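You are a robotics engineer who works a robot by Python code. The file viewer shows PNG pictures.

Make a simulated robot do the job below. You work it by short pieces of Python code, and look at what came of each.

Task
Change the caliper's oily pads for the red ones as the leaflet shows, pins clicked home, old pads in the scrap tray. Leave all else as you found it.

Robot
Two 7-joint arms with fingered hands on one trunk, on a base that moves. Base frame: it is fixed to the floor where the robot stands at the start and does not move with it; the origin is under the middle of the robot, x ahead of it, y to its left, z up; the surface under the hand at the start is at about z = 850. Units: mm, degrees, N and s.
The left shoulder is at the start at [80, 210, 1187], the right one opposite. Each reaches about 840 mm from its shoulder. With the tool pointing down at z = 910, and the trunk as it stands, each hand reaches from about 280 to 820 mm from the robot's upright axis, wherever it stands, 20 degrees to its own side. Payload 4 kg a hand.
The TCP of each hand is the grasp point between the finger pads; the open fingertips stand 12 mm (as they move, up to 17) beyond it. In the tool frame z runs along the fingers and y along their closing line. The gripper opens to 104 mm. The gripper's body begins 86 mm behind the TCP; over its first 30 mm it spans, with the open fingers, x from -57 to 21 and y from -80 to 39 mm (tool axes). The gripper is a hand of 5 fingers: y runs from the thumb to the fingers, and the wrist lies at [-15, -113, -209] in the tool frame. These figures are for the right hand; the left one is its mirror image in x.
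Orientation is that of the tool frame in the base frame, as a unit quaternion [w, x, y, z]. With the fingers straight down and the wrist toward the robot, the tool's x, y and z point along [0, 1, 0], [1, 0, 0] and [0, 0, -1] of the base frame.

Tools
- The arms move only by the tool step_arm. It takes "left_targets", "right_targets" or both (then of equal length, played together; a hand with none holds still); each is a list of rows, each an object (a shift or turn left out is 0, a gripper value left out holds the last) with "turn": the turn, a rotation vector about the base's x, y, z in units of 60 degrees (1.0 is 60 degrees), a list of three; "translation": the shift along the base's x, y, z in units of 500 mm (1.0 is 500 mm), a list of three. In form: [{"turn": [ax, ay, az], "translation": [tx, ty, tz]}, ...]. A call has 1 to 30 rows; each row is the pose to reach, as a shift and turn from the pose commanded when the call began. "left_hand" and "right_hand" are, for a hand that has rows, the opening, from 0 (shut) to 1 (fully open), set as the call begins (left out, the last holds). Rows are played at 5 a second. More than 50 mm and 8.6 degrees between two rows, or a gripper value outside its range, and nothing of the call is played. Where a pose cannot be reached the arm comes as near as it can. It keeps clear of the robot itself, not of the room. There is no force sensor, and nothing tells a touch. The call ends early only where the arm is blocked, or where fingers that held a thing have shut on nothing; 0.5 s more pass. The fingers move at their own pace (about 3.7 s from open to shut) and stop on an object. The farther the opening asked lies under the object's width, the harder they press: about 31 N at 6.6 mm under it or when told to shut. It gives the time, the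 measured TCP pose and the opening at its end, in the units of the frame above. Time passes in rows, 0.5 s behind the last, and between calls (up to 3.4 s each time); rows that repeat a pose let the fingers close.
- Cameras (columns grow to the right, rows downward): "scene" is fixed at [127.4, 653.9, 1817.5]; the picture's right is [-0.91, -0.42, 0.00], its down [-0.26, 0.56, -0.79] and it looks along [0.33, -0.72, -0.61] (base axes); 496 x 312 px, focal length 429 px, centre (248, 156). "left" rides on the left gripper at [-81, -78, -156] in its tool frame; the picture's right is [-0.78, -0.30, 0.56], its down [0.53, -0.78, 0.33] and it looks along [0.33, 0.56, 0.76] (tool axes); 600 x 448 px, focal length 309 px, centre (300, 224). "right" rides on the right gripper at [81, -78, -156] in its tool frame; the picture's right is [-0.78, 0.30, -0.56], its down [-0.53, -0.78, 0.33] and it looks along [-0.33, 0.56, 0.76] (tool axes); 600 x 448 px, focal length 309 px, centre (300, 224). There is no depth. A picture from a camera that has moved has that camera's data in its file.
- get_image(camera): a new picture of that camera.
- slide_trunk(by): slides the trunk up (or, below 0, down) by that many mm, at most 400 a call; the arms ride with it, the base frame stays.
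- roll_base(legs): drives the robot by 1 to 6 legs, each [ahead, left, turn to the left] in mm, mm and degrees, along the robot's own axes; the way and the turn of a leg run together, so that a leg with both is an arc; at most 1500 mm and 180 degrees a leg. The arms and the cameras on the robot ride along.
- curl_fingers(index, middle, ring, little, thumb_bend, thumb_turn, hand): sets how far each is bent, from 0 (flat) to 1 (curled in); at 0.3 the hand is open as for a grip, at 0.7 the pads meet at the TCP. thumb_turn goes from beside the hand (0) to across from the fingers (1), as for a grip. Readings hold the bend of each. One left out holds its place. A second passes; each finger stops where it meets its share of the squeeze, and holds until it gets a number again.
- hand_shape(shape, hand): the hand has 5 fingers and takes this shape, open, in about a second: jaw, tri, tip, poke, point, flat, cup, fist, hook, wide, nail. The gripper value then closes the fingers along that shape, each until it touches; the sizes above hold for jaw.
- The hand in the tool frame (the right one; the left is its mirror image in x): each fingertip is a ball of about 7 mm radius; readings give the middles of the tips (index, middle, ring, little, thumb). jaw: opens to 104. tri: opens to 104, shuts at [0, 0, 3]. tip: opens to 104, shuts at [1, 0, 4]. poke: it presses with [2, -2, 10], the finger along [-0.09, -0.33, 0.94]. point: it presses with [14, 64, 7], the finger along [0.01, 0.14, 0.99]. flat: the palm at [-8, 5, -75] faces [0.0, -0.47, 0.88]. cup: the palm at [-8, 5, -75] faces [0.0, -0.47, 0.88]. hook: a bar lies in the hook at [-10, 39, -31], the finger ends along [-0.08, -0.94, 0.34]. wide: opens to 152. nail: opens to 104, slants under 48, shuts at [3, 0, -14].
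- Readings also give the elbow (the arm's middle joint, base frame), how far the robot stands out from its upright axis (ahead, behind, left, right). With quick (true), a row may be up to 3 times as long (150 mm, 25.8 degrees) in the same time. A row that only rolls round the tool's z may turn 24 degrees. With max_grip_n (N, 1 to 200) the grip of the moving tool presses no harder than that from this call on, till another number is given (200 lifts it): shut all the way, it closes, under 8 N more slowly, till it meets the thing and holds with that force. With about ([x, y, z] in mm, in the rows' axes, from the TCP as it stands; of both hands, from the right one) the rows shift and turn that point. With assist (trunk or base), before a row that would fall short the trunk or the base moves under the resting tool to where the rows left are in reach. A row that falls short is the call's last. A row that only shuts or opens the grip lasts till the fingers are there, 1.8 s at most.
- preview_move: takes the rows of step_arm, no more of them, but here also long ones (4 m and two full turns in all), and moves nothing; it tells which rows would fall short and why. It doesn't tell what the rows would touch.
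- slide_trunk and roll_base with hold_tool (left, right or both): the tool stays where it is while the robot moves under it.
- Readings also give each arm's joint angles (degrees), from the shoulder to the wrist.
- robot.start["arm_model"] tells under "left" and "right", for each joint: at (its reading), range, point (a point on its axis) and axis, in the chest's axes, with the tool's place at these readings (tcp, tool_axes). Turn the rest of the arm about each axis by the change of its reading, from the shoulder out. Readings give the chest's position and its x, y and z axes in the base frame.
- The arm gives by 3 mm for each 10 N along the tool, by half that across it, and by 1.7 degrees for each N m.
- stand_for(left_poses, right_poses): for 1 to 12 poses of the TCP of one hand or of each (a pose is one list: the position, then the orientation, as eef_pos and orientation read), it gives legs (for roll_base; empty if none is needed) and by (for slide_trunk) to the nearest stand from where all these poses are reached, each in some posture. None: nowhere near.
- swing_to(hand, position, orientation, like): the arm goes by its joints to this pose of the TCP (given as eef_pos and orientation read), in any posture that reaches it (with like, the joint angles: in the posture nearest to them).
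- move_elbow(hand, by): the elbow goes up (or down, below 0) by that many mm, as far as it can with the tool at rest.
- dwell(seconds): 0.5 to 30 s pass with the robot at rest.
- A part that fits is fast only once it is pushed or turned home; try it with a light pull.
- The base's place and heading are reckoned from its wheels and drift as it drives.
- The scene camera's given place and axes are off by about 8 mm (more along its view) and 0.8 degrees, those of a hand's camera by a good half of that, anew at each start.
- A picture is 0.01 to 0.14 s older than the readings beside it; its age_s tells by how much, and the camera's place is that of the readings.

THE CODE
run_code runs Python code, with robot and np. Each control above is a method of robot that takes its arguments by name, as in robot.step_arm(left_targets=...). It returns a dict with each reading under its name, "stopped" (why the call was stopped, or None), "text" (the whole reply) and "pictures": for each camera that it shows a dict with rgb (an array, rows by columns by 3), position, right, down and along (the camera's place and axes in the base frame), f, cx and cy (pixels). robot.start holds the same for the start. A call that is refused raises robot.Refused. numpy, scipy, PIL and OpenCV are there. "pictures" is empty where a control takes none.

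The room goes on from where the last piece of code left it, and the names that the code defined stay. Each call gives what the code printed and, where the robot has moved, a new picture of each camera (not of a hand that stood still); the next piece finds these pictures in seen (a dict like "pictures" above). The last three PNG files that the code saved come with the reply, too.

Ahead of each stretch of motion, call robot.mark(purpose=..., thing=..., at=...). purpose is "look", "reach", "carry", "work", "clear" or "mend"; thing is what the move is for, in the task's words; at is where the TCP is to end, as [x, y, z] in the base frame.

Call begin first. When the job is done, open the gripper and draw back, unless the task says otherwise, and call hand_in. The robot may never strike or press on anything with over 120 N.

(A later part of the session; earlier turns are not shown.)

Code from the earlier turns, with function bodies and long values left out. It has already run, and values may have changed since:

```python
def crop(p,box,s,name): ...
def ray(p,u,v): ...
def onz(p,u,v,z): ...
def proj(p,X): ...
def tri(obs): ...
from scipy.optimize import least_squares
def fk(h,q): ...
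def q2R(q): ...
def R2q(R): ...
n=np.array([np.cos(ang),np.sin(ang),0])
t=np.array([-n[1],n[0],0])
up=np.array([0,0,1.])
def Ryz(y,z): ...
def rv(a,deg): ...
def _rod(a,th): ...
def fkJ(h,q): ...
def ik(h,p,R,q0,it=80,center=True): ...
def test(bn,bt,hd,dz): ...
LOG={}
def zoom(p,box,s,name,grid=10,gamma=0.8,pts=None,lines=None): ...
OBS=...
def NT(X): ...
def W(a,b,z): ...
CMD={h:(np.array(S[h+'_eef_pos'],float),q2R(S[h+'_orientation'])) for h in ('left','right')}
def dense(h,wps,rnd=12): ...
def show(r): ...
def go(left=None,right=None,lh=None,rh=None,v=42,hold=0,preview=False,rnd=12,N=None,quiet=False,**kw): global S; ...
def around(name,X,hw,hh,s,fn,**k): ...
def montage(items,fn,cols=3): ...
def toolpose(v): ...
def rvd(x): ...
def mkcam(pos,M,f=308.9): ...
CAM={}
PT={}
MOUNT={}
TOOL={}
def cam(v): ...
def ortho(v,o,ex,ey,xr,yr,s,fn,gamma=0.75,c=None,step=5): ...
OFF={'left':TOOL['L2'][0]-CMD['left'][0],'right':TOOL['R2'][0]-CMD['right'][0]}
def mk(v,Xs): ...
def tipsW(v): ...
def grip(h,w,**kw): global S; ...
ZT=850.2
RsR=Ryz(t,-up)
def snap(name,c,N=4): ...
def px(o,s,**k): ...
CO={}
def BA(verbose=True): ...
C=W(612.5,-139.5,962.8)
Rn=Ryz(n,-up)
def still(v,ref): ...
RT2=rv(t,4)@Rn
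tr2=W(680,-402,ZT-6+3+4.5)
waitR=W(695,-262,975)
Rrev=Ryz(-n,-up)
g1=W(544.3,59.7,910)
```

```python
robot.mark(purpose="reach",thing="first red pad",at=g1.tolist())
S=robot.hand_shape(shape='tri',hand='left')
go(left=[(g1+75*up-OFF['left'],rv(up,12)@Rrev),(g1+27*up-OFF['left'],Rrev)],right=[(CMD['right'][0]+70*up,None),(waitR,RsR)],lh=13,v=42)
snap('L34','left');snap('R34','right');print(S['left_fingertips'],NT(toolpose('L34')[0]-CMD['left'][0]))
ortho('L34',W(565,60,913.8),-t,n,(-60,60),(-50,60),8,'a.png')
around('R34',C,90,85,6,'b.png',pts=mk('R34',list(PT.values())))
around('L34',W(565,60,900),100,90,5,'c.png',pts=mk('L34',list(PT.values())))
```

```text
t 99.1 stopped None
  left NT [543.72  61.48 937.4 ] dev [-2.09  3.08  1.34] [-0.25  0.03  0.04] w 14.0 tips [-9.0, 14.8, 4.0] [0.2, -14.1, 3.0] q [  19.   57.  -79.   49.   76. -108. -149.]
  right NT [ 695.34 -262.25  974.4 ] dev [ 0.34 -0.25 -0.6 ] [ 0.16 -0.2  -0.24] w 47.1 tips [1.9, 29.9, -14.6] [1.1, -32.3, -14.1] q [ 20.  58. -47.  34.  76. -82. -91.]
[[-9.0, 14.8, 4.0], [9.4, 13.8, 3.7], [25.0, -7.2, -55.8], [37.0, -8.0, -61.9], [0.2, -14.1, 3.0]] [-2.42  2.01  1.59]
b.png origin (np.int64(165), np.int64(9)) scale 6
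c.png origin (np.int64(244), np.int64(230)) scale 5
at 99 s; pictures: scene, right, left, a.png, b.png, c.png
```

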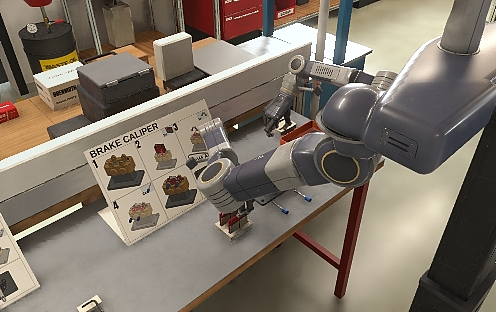

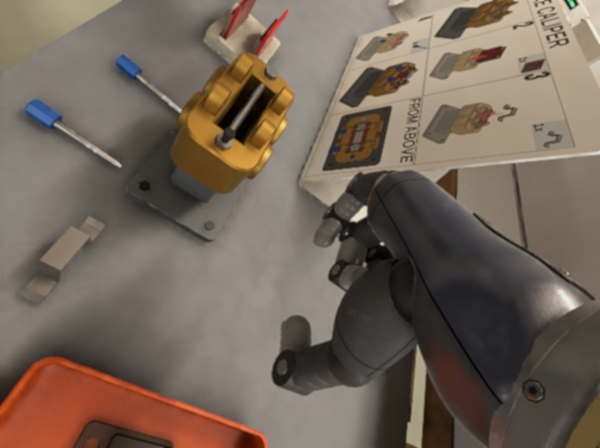

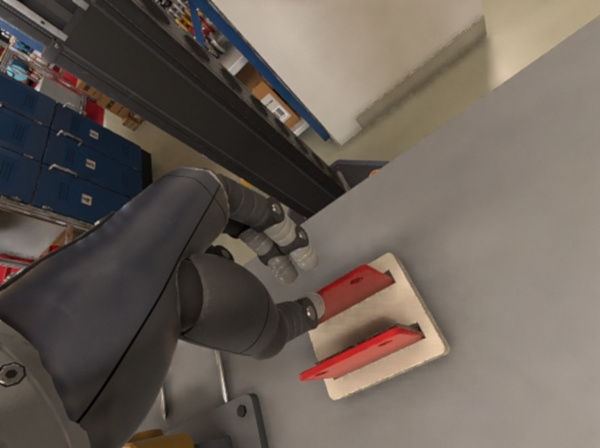

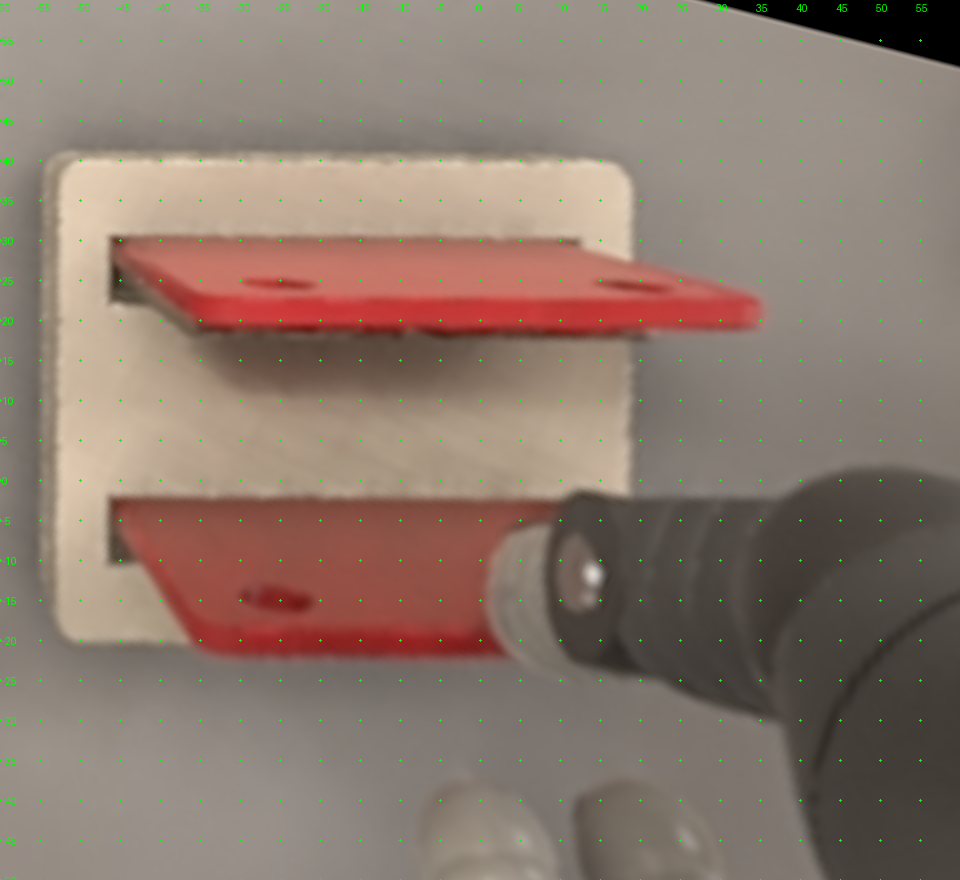

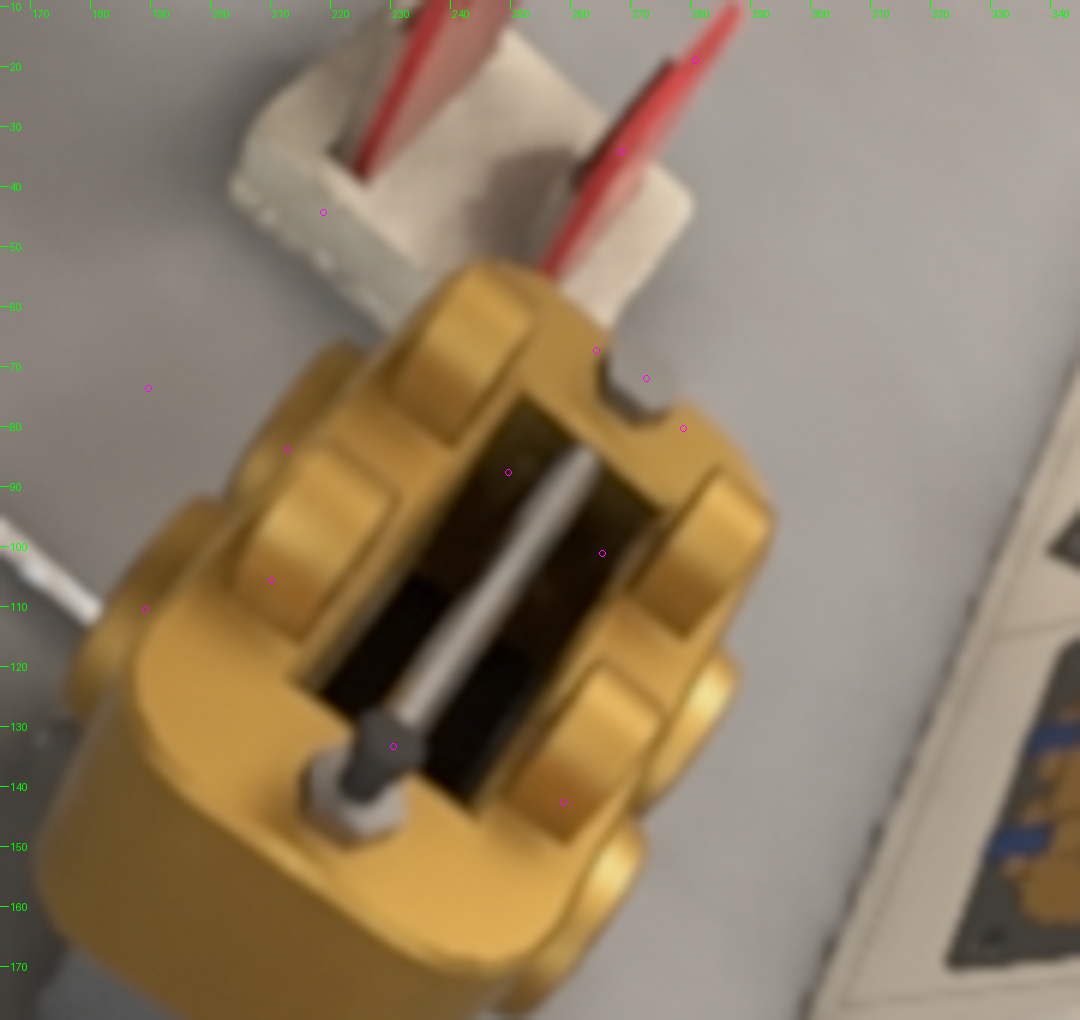

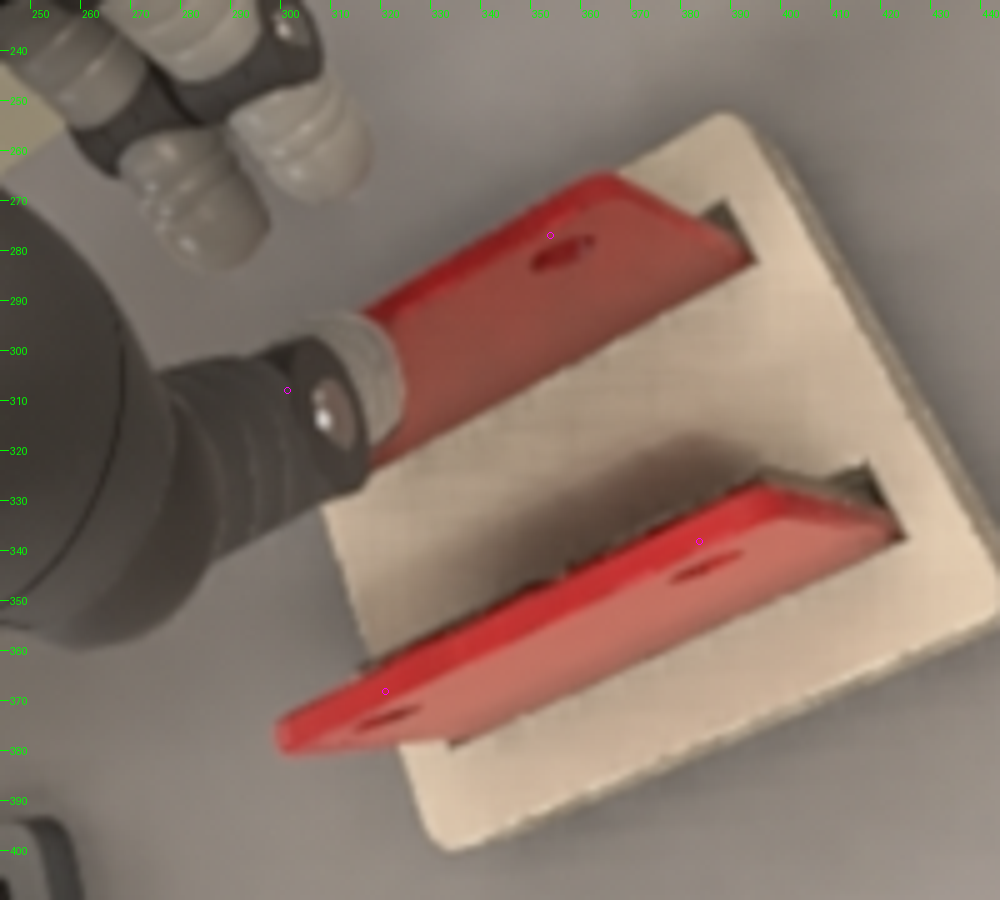

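```python
g1c=CMD['left'][0]+W(0.4,-0.5,-28)
go(left=[(g1c,None)],v=12)
grip('left',0,max_grip_n=13)
snap('L35','left');print(S['left_fingertips'])
robot.mark(purpose="carry",thing="first red pad",at=(C-10.3*n+4*up).tolist())
go(left=[(g1c+24*up,None)],v=9)
snap('L36','left');print(S['left_fingertips'])
montage([('L35',(330,285),75,4),('L36',(330,285),75,4)],'a.png',2)
OBS['R34']=px((165,9),6,hex=(641,376),nip=(391,742))
zoom(LOG['R34'],(115,165,235,250),8,'b.png')
pre1=C-10.3*n+78*up
go(left=[(g1c+85*up,rv(up,15)@Rrev),(W(570,20,1045),Ryz(-t,-up)),(pre1-OFF['left'],Rn)],preview=True)
```

```text
t 99.9 stopped None
  left NT [542.59  61.32 909.5 ] dev [-3.62  3.42  1.44] [-0.25  0.03  0.04] w 14.0 tips [-9.0, 14.8, 4.0] [0.2, -14.1, 3.0] q [  17.   55.  -79.   44.   75. -105. -152.]
  right NT [ 695.38 -262.34  974.4 ] dev [ 0.38 -0.34 -0.6 ] [ 0.16 -0.2  -0.24] w 47.1 tips [1.9, 29.9, -14.6] [1.1, -32.3, -14.1] q [ 20.  58. -47.  34.  76. -82. -91.]
t 101.4 stopped None
  left NT [542.59  61.32 909.4 ] dev [-3.62  3.42  1.34] [-0.16 -0.03  0.04] w 2.3 tips [-7.4, 6.9, 3.7] [0.9, -6.9, 2.2] q [  17.   55.  -79.   44.   75. -105. -152.]
  right NT [ 695.34 -262.25  974.5 ] dev [ 0.34 -0.25 -0.5 ] [ 0.16 -0.2  -0.24] w 47.1 tips [1.9, 29.9, -14.6] [1.1, -32.3, -14.1] q [ 20.  58. -47.  34.  76. -82. -91.]
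[[-7.4, 6.9, 3.7], [10.3, 6.8, 3.0], [25.1, -6.7, -61.4], [35.8, -7.8, -67.1], [0.9, -6.9, 2.2]]
t 102.7 stopped None
  left NT [543.17  60.48 934.4 ] dev [-3.04  2.58  2.34] [-0.32 -0.07  0.04] w 1.6 tips [-7.4, 6.9, 3.7] [0.9, -6.9, 2.2] q [  19.   56.  -78.   48.   76. -108. -149.]
  right NT [ 695.34 -262.25  974.4 ] dev [ 0.34 -0.25 -0.6 ] [ 0.16 -0.2  -0.24] w 47.1 tips [1.9, 29.9, -14.6] [1.1, -32.3, -14.1] q [ 20.  58. -47.  34.  76. -82. -91.]
[[-7.4, 6.9, 3.7], [9.3, 7.1, 3.2], [24.5, -4.4, -64.8], [37.5, -6.7, -70.6], [0.9, -6.9, 2.2]]
every row is in reach
left fingertips at the last pose, as now bent (base frame): [[501.0, -375.0, 1038.0], [508.0, -359.0, 1039.0], [503.0, -340.0, 1107.0], [507.0, -328.0, 1112.0], [492.0, -362.0, 1040.0]]
at 103 s; pictures: scene, left, a.png, b.png
```

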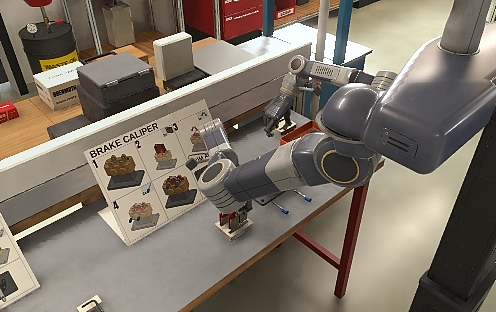

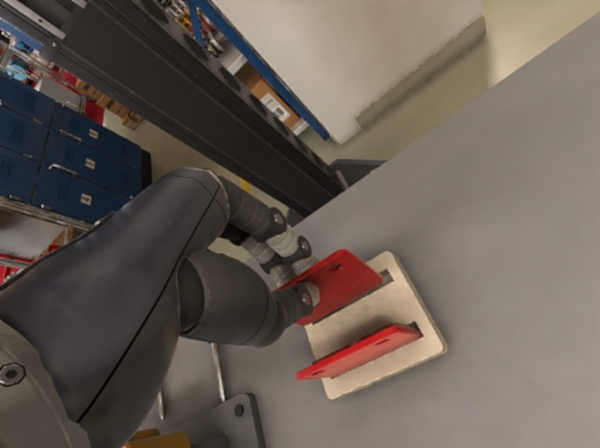

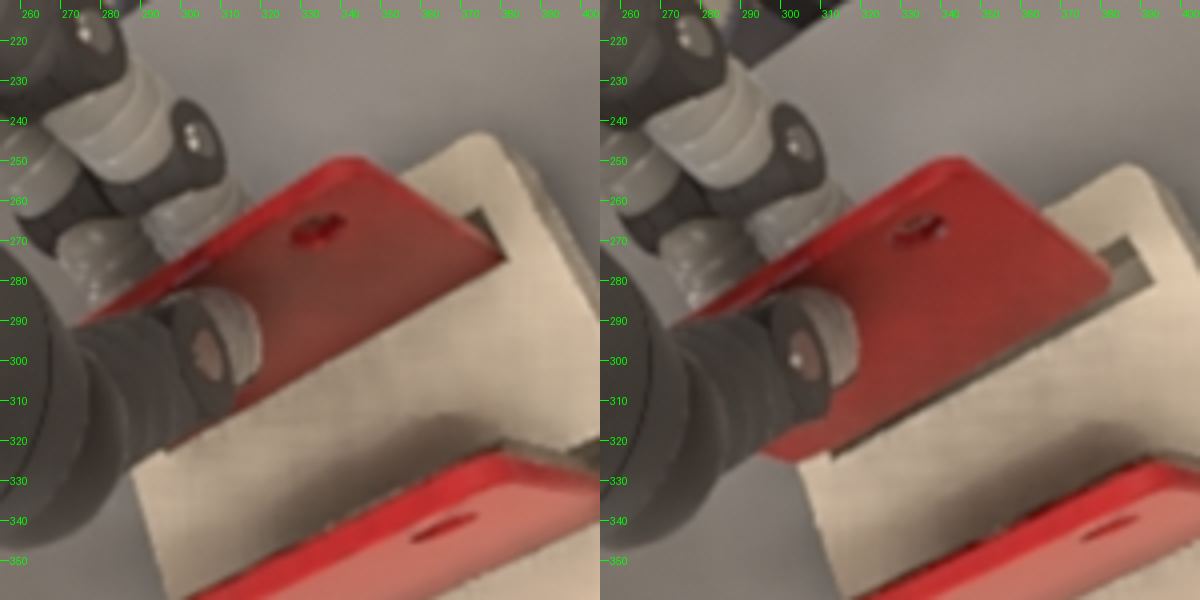

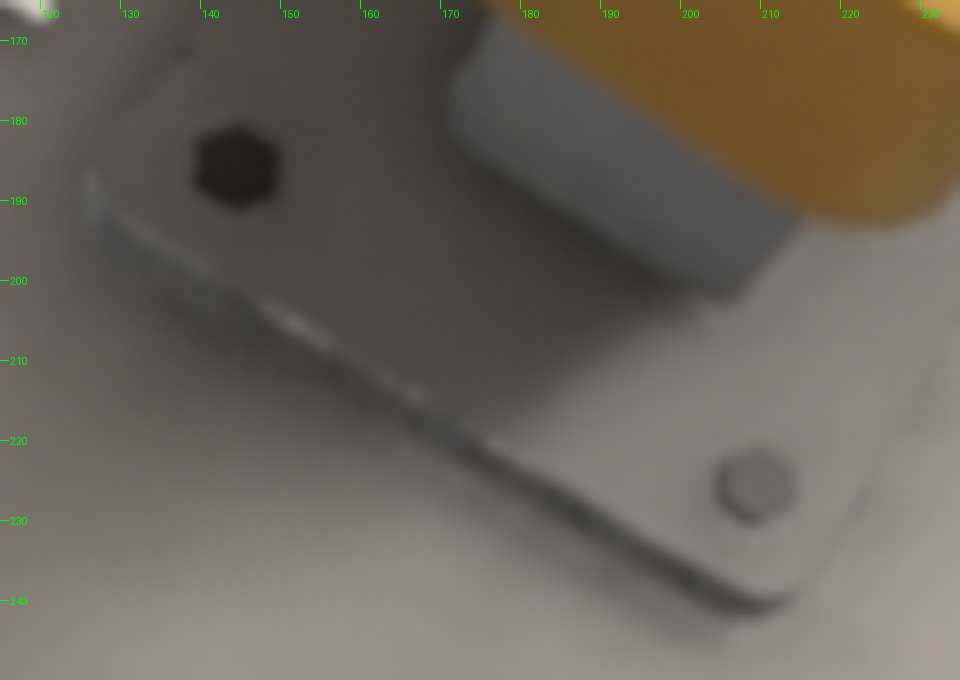

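```python
OBS['R34'].update(px((115,165),8,bNR=(239,163),bFR=(758,483)))
LOG['R34'].pop('cmd',None)
pre1=C-10.3*n+74*up
go(left=[(g1c+85*up,rv(up,15)@Rrev),(W(570,20,1045),Ryz(-t,-up)),(pre1-OFF['left'],Rn)],rnd=30)
snap('L37','left');snap('R37','right');print(S['left_fingertips'],NT(toolpose('L37')[0]-CMD['left'][0]))
around('L37',C+10*up,110,95,6,'a.png',pts=mk('L37',list(PT.values())));zoom(LOG['R37'],(180,0,330,160),7,'b.png')
```

```text
t 109.3 stopped None
  left NT [ 601.73 -137.17 1038.3 ] dev [-1.98  3.63  2.44] [ 0.19 -0.13 -0.21] w 0.4 tips [-7.4, 6.9, 3.7] [-0.1, -7.3, 3.3] q [  5.  46. -68.  88.   9. -88.  64.]
  right NT [ 695.22 -262.74  974.3 ] dev [ 0.22 -0.74 -0.7 ] [ 0.16 -0.2  -0.24] w 47.1 tips [1.9, 29.9, -14.6] [1.1, -32.3, -14.1] q [ 20.  58. -47.  34.  76. -82. -91.]
[[-7.4, 6.9, 3.7], [9.4, 7.0, 3.7], [25.6, -4.0, -65.9], [37.5, -6.7, -70.6], [-0.1, -7.3, 3.3]] [-1.25  3.01  2.63]
a.png origin (np.int64(236), np.int64(191)) scale 6
at 109 s; pictures: scene, left, a.png, b.png
```

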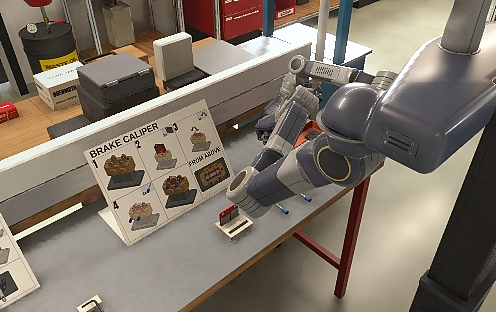

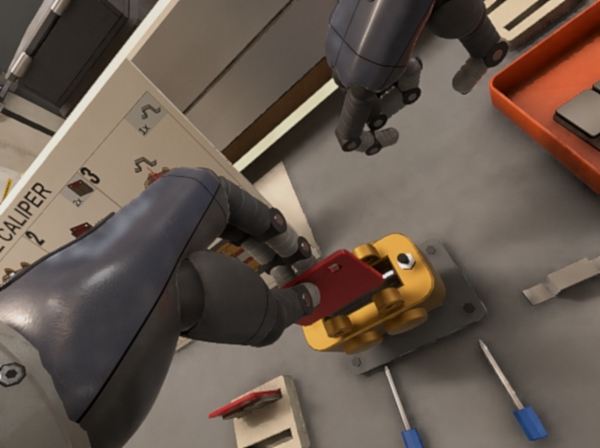

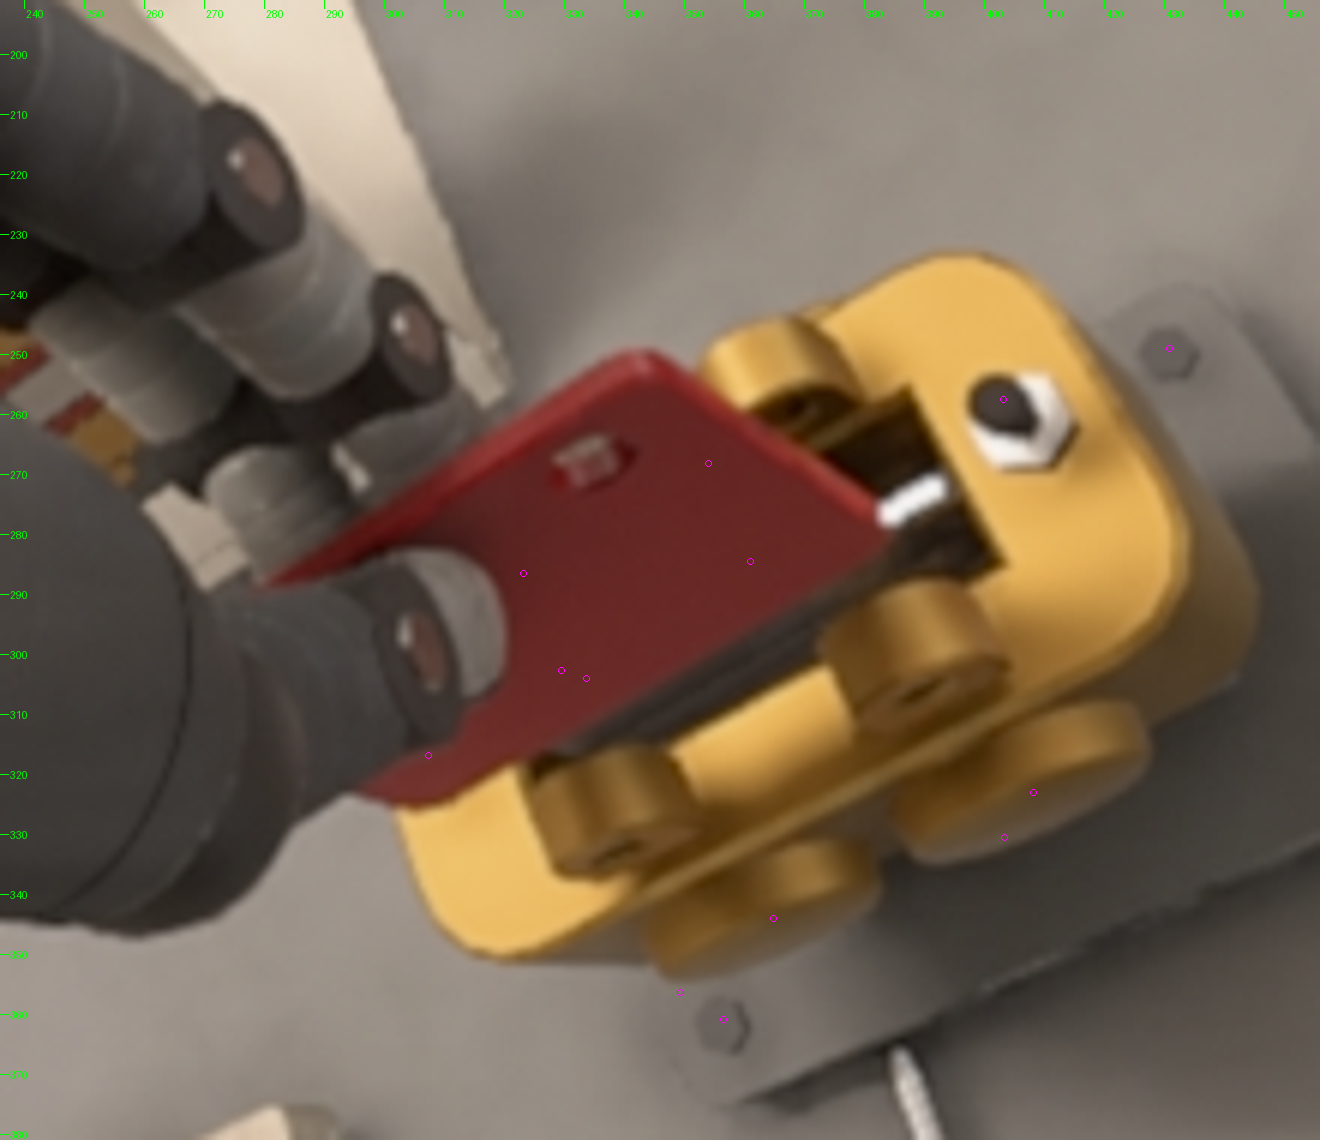

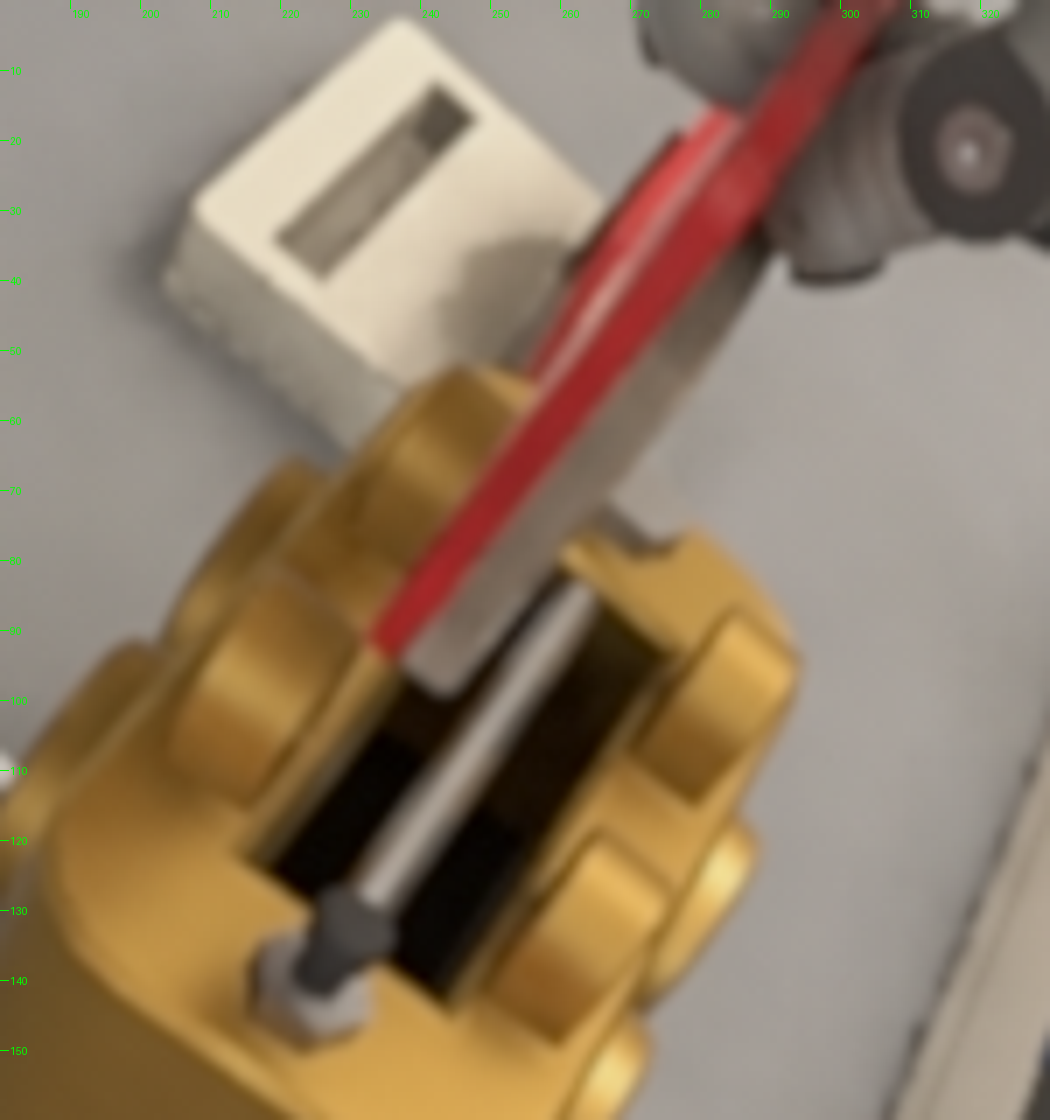

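```python
OBS['L37']=px((236,191),6,nip=(996,401),bFR=(1166,353),bNL=(719,1025))
BA(False);still('R37','R34');print(NT(TOOL['L37'][0]-CMD['left'][0]),{k:NT(PT[k]) for k in ('hex','nip','hL','hR')})
F0=rv(up,-0.3)@np.stack([n,t,up],1)
def fitpose(obs,p0,R0=None,prior=(5,6)):
    R0=F0 if R0 is None else R0
    def f(x):
        R=rvd(F0@x[3:])@R0;p=p0+F0@x[:3];e=list(x[:3]/prior[0])+list(x[3:]/prior[1])
        for v,A,B,uv in obs:
            c=cam(v);a=proj(c,p+R@np.array(A,float))
            if B is None: e+=list((a-uv)/0.5)
            else:
                d=proj(c,p+R@np.array(B,float))-a;d/=np.linalg.norm(d);w=np.array(uv)-a;e.append((d[0]*w[1]-d[1]*w[0])/0.5)
        return np.array(e)
    s=least_squares(f,np.zeros(6));x=s.x
    print('pos rel C',F0.T@(p0+F0@x[:3]-C),'rot',x[3:],'sd',np.sqrt(np.diag(np.linalg.inv(s.jac.T@s.jac))),'res',(s.fun[6:]*0.5).round(1))
    return p0+F0@x[:3],rvd(F0@x[3:])@R0
def U(o,s,*pts): return [(o[0]+a/s,o[1]+b/s) for a,b in pts]
def ey(x,z): return (x,-35,z),(x,35,z)
def ez(x,y): return (x,y,-50),(x,y,8)
def L_(v,e,o,s,*pts): return [(v,e[0],e[1],uv) for uv in U(o,s,*pts)]
o=(236,191);o2=(180,0)
obs=L_('L37',ey(2,8.5),o,6,(270,582),(615,356))+L_('L37',ey(-2,-51.5),o,6,(560,743),(860,560))+L_('L37',ez(2,-35.3),o,6,(700,379),(860,497))+L_('L37',ez(-2,35.3),o,6,(370,796))+L_('L37',((-2,-23,0),None),o,6,(591,464))
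obs+=L_('R37',ez(-2,-35.3),o2,7,(380,625),(570,385))+L_('R37',ez(2,-35.3),o2,7,(400,648),(700,270))+L_('R37',((0,-34.3,-50.3),None),o2,7,(380,652))+L_('R37',ey(-2,8.5),o2,7,(820,5))+L_('R37',ey(2,8.5),o2,7,(885,15))
pp,Rp=fitpose(obs,C-10.3*n+70*up)
def boxlines(v,p,R,xs,ys,zs):
    L=[]
    for x in xs:
        L.append(mk(v,[p+R@np.array([x,y,z]) for y,z in ((ys[0],zs[0]),(ys[1],zs[0]),(ys[1],zs[1]),(ys[0],zs[1]),(ys[0],zs[0]))]))
    return L
def slotlines(v): return [mk(v,[C+F0@np.array([x,y,-9]) for x,y in ((-13,-37),(13,-37),(13,37),(-13,37),(-13,-37))])]+[mk(v,[C+F0@np.array([x,y,-12]) for y in (-36,36)]) for x in (-2,2)]
around('L37',C+10*up,80,70,7,'a.png',lines=boxlines('L37',pp,Rp,(-2,2),(-35.3,35.3),(-51.5,8.5))+slotlines('L37'))
zoom(LOG['R37'],(180,0,330,160),7,'b.png',lines=boxlines('R37',pp,Rp,(-2,2),(-35.3,35.3),(-51.5,8.5))+boxlines('R37',pp,Rp,(7.8,),(-32.5,32.5),(-51.5,-8.5))+slotlines('R37'))
ortho('R34',C-9*up,-t,n,(-60,60),(-35,40),10,'c.png',gamma=0.5)
```

```text
cost 65.38295184938309 mounts [-0.12  2.39  2.24  0.2   0.3   0.69] [ 4.01 -0.93 -3.57 -0.3  -0.01  0.24] off [-1.43  1.71  1.27] [-1.52  2.06  2.02]
[-1.27  2.23  1.75] {'hex': array([612.21, -90.73, 958.52]), 'nip': array([ 611.24, -188.14,  967.91]), 'hL': array([ 567.98, -116.22,  963.29]), 'hR': array([ 567.36, -161.91,  963.18])}
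pos rel C [-9.99  1.3  71.27] rot [0.68 4.03 1.36] sd [0.14 0.24 0.32 0.44 0.2  0.25] res [-0.  -0.4 -0.8  0.2  0.2 -0.6  1.   0.3  0.4  0.8  2.2 -1.6 -0.8 -0.
  0.3 -0.9  0.1]
a.png origin (np.int64(266), np.int64(216)) scale 7
at 109 s; pictures: a.png, b.png, c.png
```

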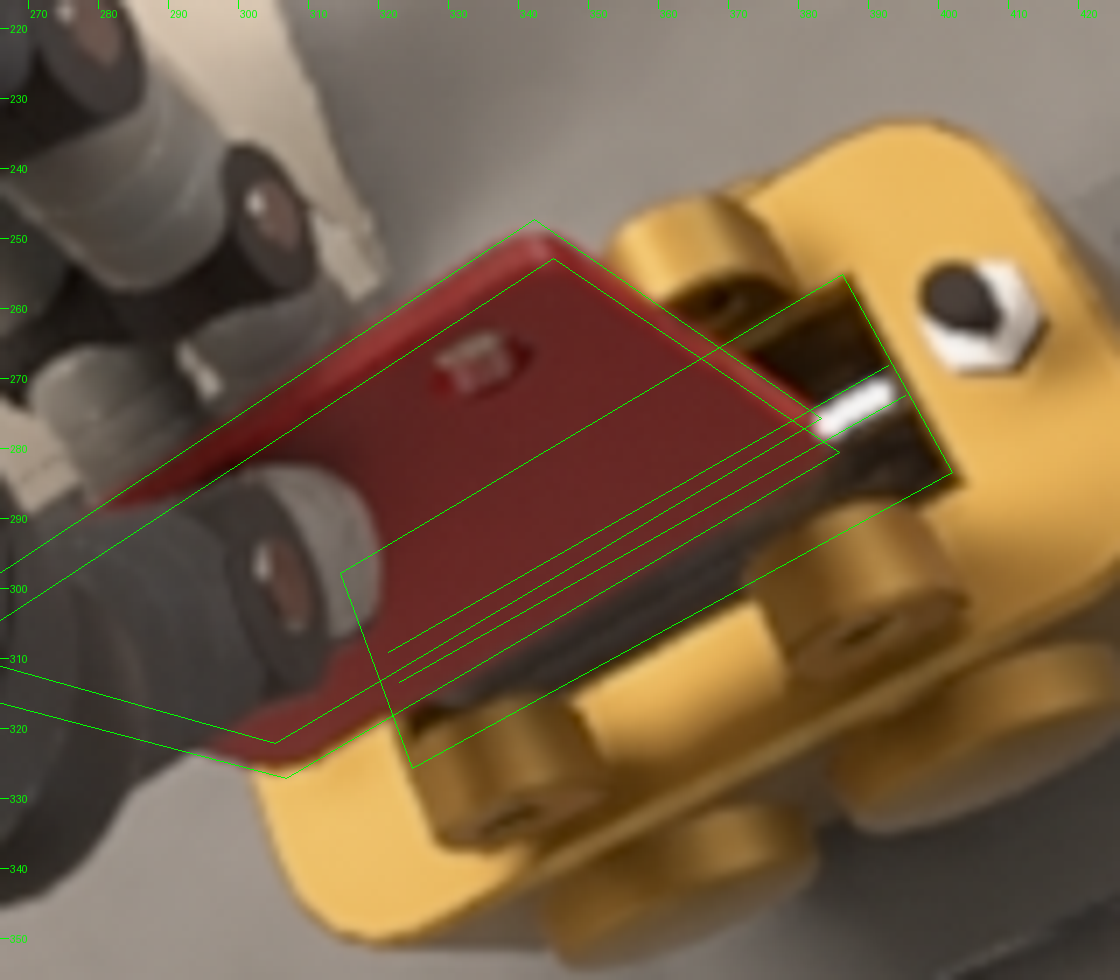

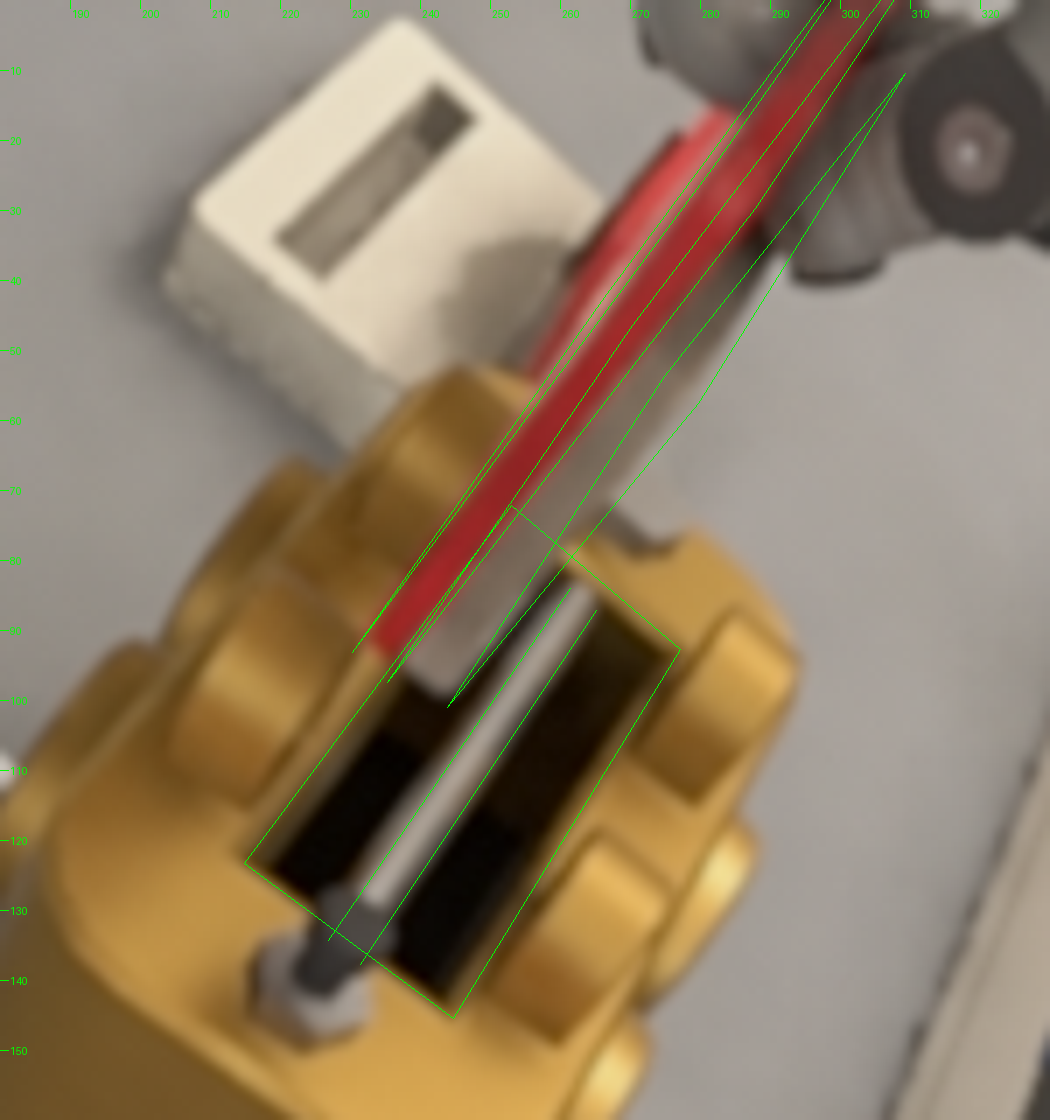

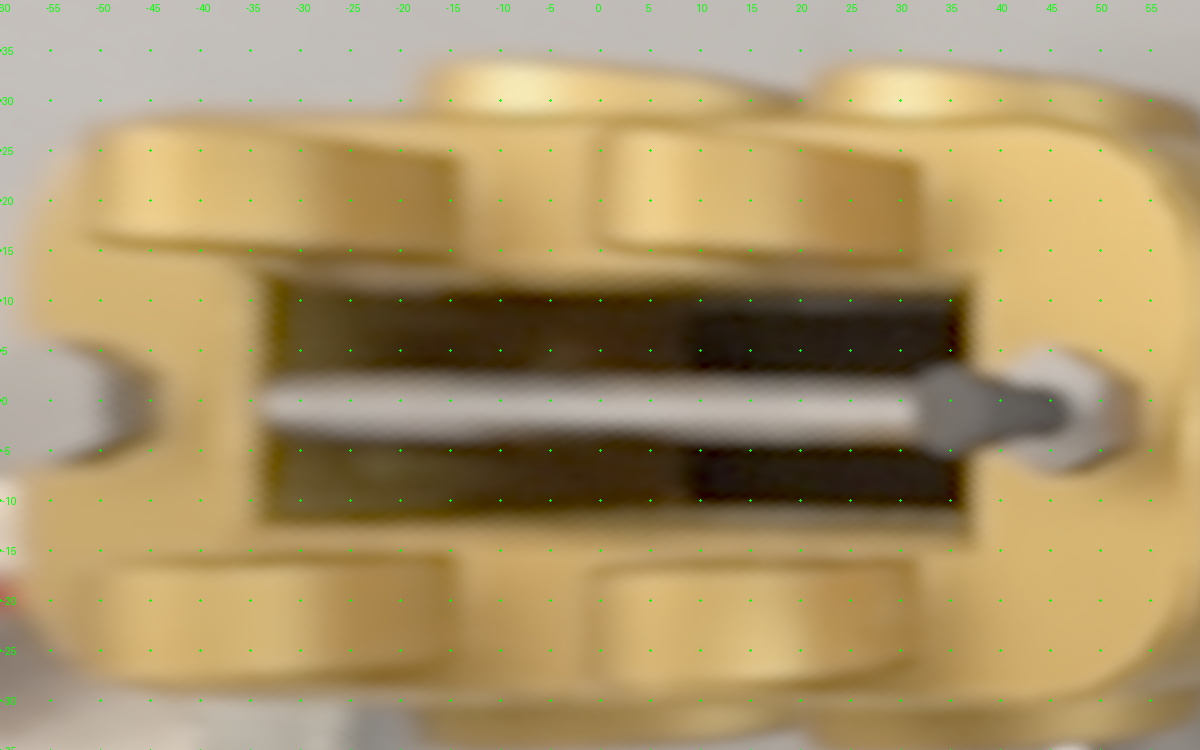

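```python
C=W(611.7,-139.4,963.3);F0=rv(up,-0.5)@np.stack([n,t,up],1)
def bring(h,pp,Rp,pd,Rd,off):
    D=Rd@Rp.T;tcp=CMD[h][0]+off
    return pd+D@(tcp-pp)-off,D@CMD[h][1]
OFF['left']=TOOL['L37'][0]-CMD['left'][0]
pc,Rc=bring('left',pp,Rp,C+F0@np.array([-10.3,0,46]),F0,OFF['left'])
go(left=[(pc+14*up,Rc),(pc,Rc)],v=10,rnd=5)
snap('L38','left');snap('R38','right');still('R38','R34')
def bycmd(v):
    h=LOG[v]['cam'];p=LOG[v]['cmd']+OFF[h];R=toolpose(v)[1];c,M=MOUNT[h];CAM[v]=mkcam(p+R@c,R@M);TOOL[v]=(p,R)
bycmd('L38')
pd=C+F0@np.array([-10.3,0,46])
around('L38',C+10*up,80,70,7,'a.png',lines=boxlines('L38',pd,F0,(-2,2),(-35.3,35.3),(-51.5,8.5))+slotlines('L38'),pts=mk('L38',[PT['nip']]))
ortho('R38',C-35.3*t,F0[:,0],up,(-35,35),(-25,105),9,'b.png')
```

```text
t 110.8 stopped None
  left NT [ 598.56 -139.41 1012.4 ] dev [-3.78  2.5   1.32] [ 0.17  0.27 -0.14] w 0.4 tips [-7.4, 6.9, 3.7] [-0.1, -7.3, 3.3] q [  8.  41. -72.  88.   3. -82.  65.]
  right NT [ 695.22 -262.74  974.4 ] dev [ 0.22 -0.74 -0.6 ] [ 0.16 -0.2  -0.24] w 47.1 tips [1.9, 29.9, -14.6] [1.1, -32.3, -14.1] q [ 20.  58. -47.  34.  76. -82. -91.]
a.png origin (np.int64(248), np.int64(213)) scale 7
at 111 s; pictures: scene, left, a.png, b.png
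```

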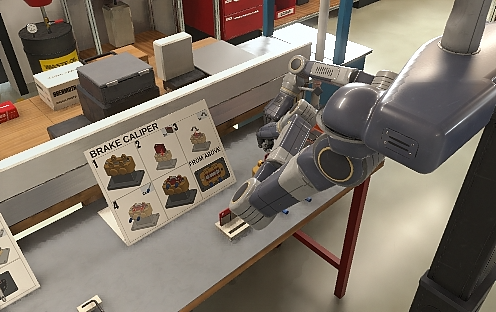

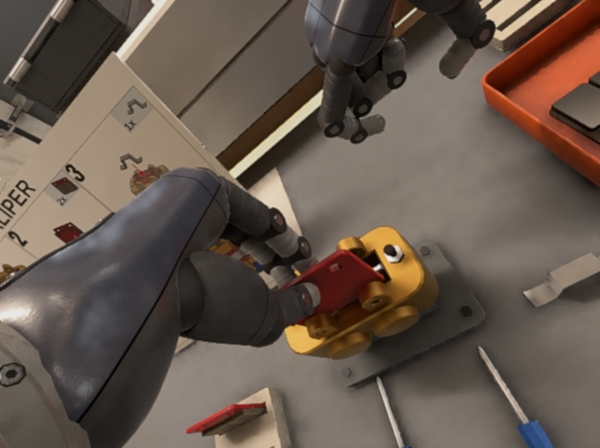

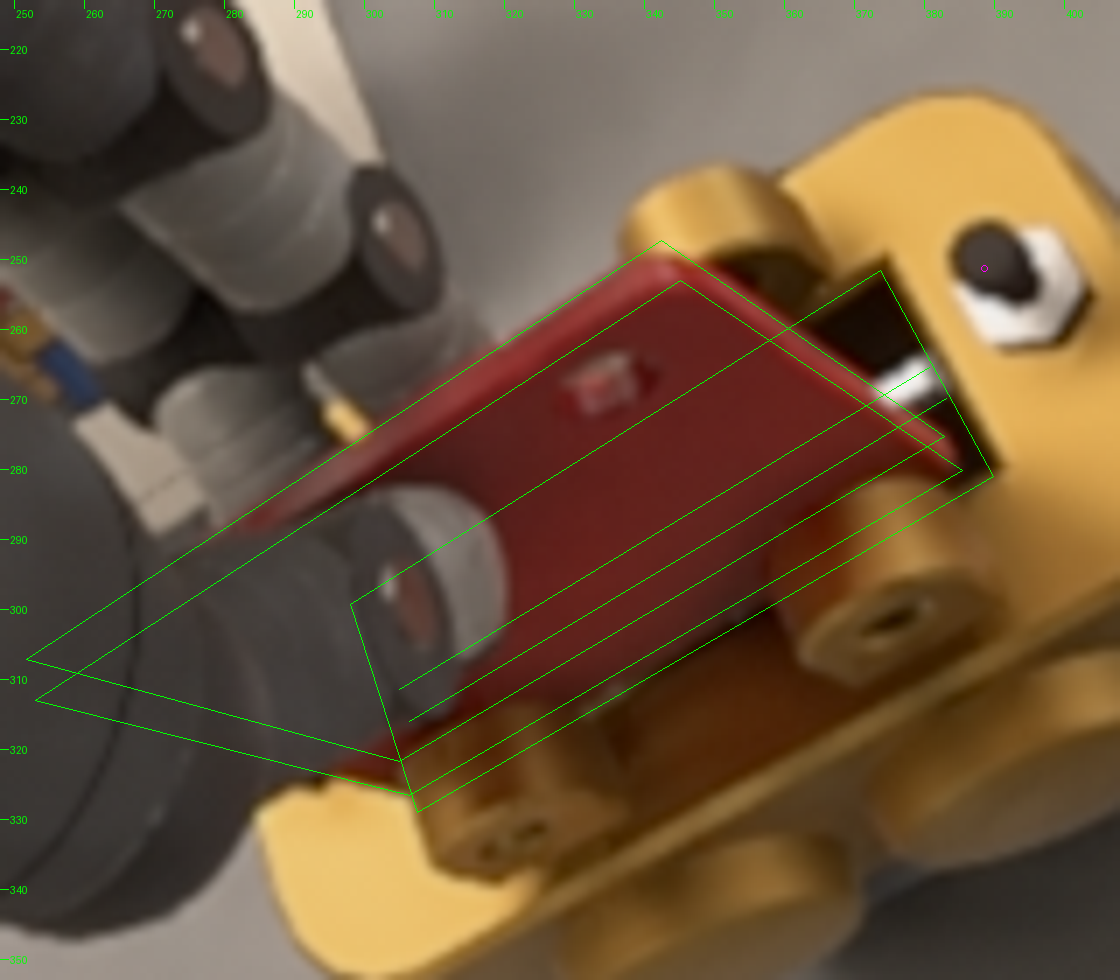

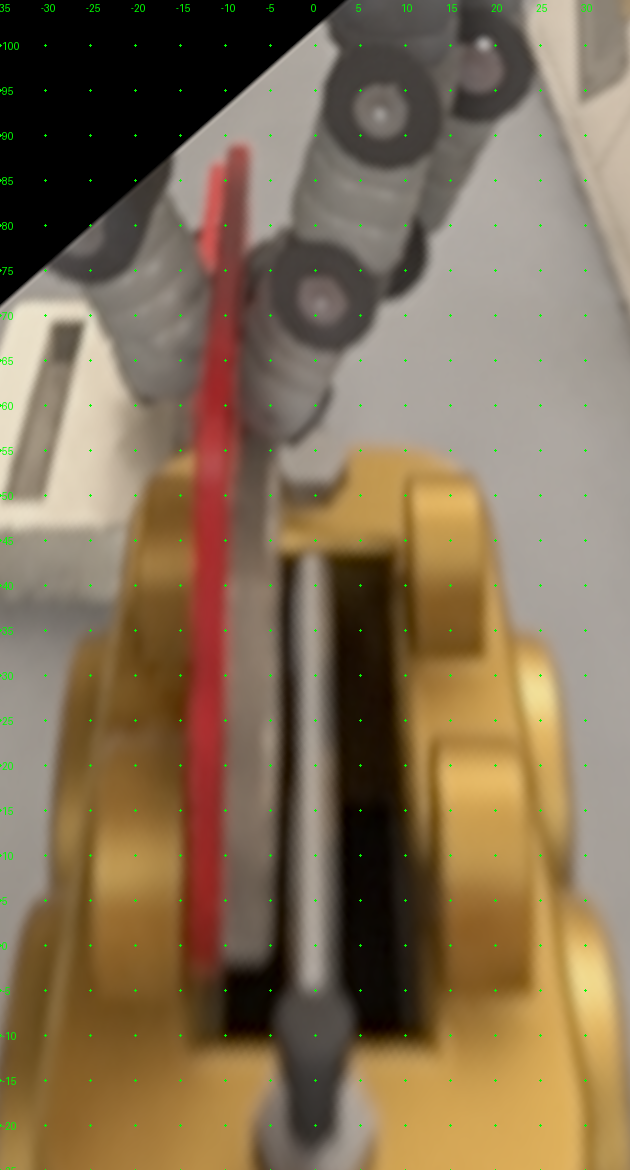

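```python
print(F0.T@(cam('R34')['position']-C))
robot.mark(purpose="work",thing="first red pad",at=(C-10.3*n+4*up).tolist())
pc=CMD['left'][0]+W(1.8,-0.3,0);Rc=rv(up,-0.6)@rv(t,-0.7)@CMD['left'][1]
go(left=[(pc-2*up,Rc),(pc-22*up,Rc)],v=5,rnd=2)
snap('L39','left');snap('R39','right');still('R39','R34');print(S['left_fingertips'])
montage([('L38',(330,285),65,4),('L39',(330,285),65,4)],'a.png',2)
ortho('R39',C-35.3*t,F0[:,0],up,(-35,35),(-25,85),9,'b.png')
```

```text
[  -0.77 -201.57  170.09]
t 112.5 stopped None
  left NT [ 600.41 -139.92  991.2 ] dev [-3.73  2.29  2.12] [ 0.16  0.29 -0.05] w 0.5 tips [-7.4, 6.9, 3.7] [-0.1, -7.3, 3.3] q [  9.  40. -75.  86.   1. -78.  66.]
  right NT [ 695.22 -262.74  974.4 ] dev [ 0.22 -0.74 -0.6 ] [ 0.16 -0.2  -0.24] w 47.1 tips [1.9, 29.9, -14.6] [1.1, -32.3, -14.1] q [ 20.  58. -47.  34.  76. -82. -91.]
[[-7.4, 6.9, 3.7], [8.4, 6.4, 3.2], [25.6, -4.0, -65.9], [37.5, -6.7, -70.6], [-0.1, -7.3, 3.3]]
at 113 s; pictures: scene, left, a.png, b.png
```

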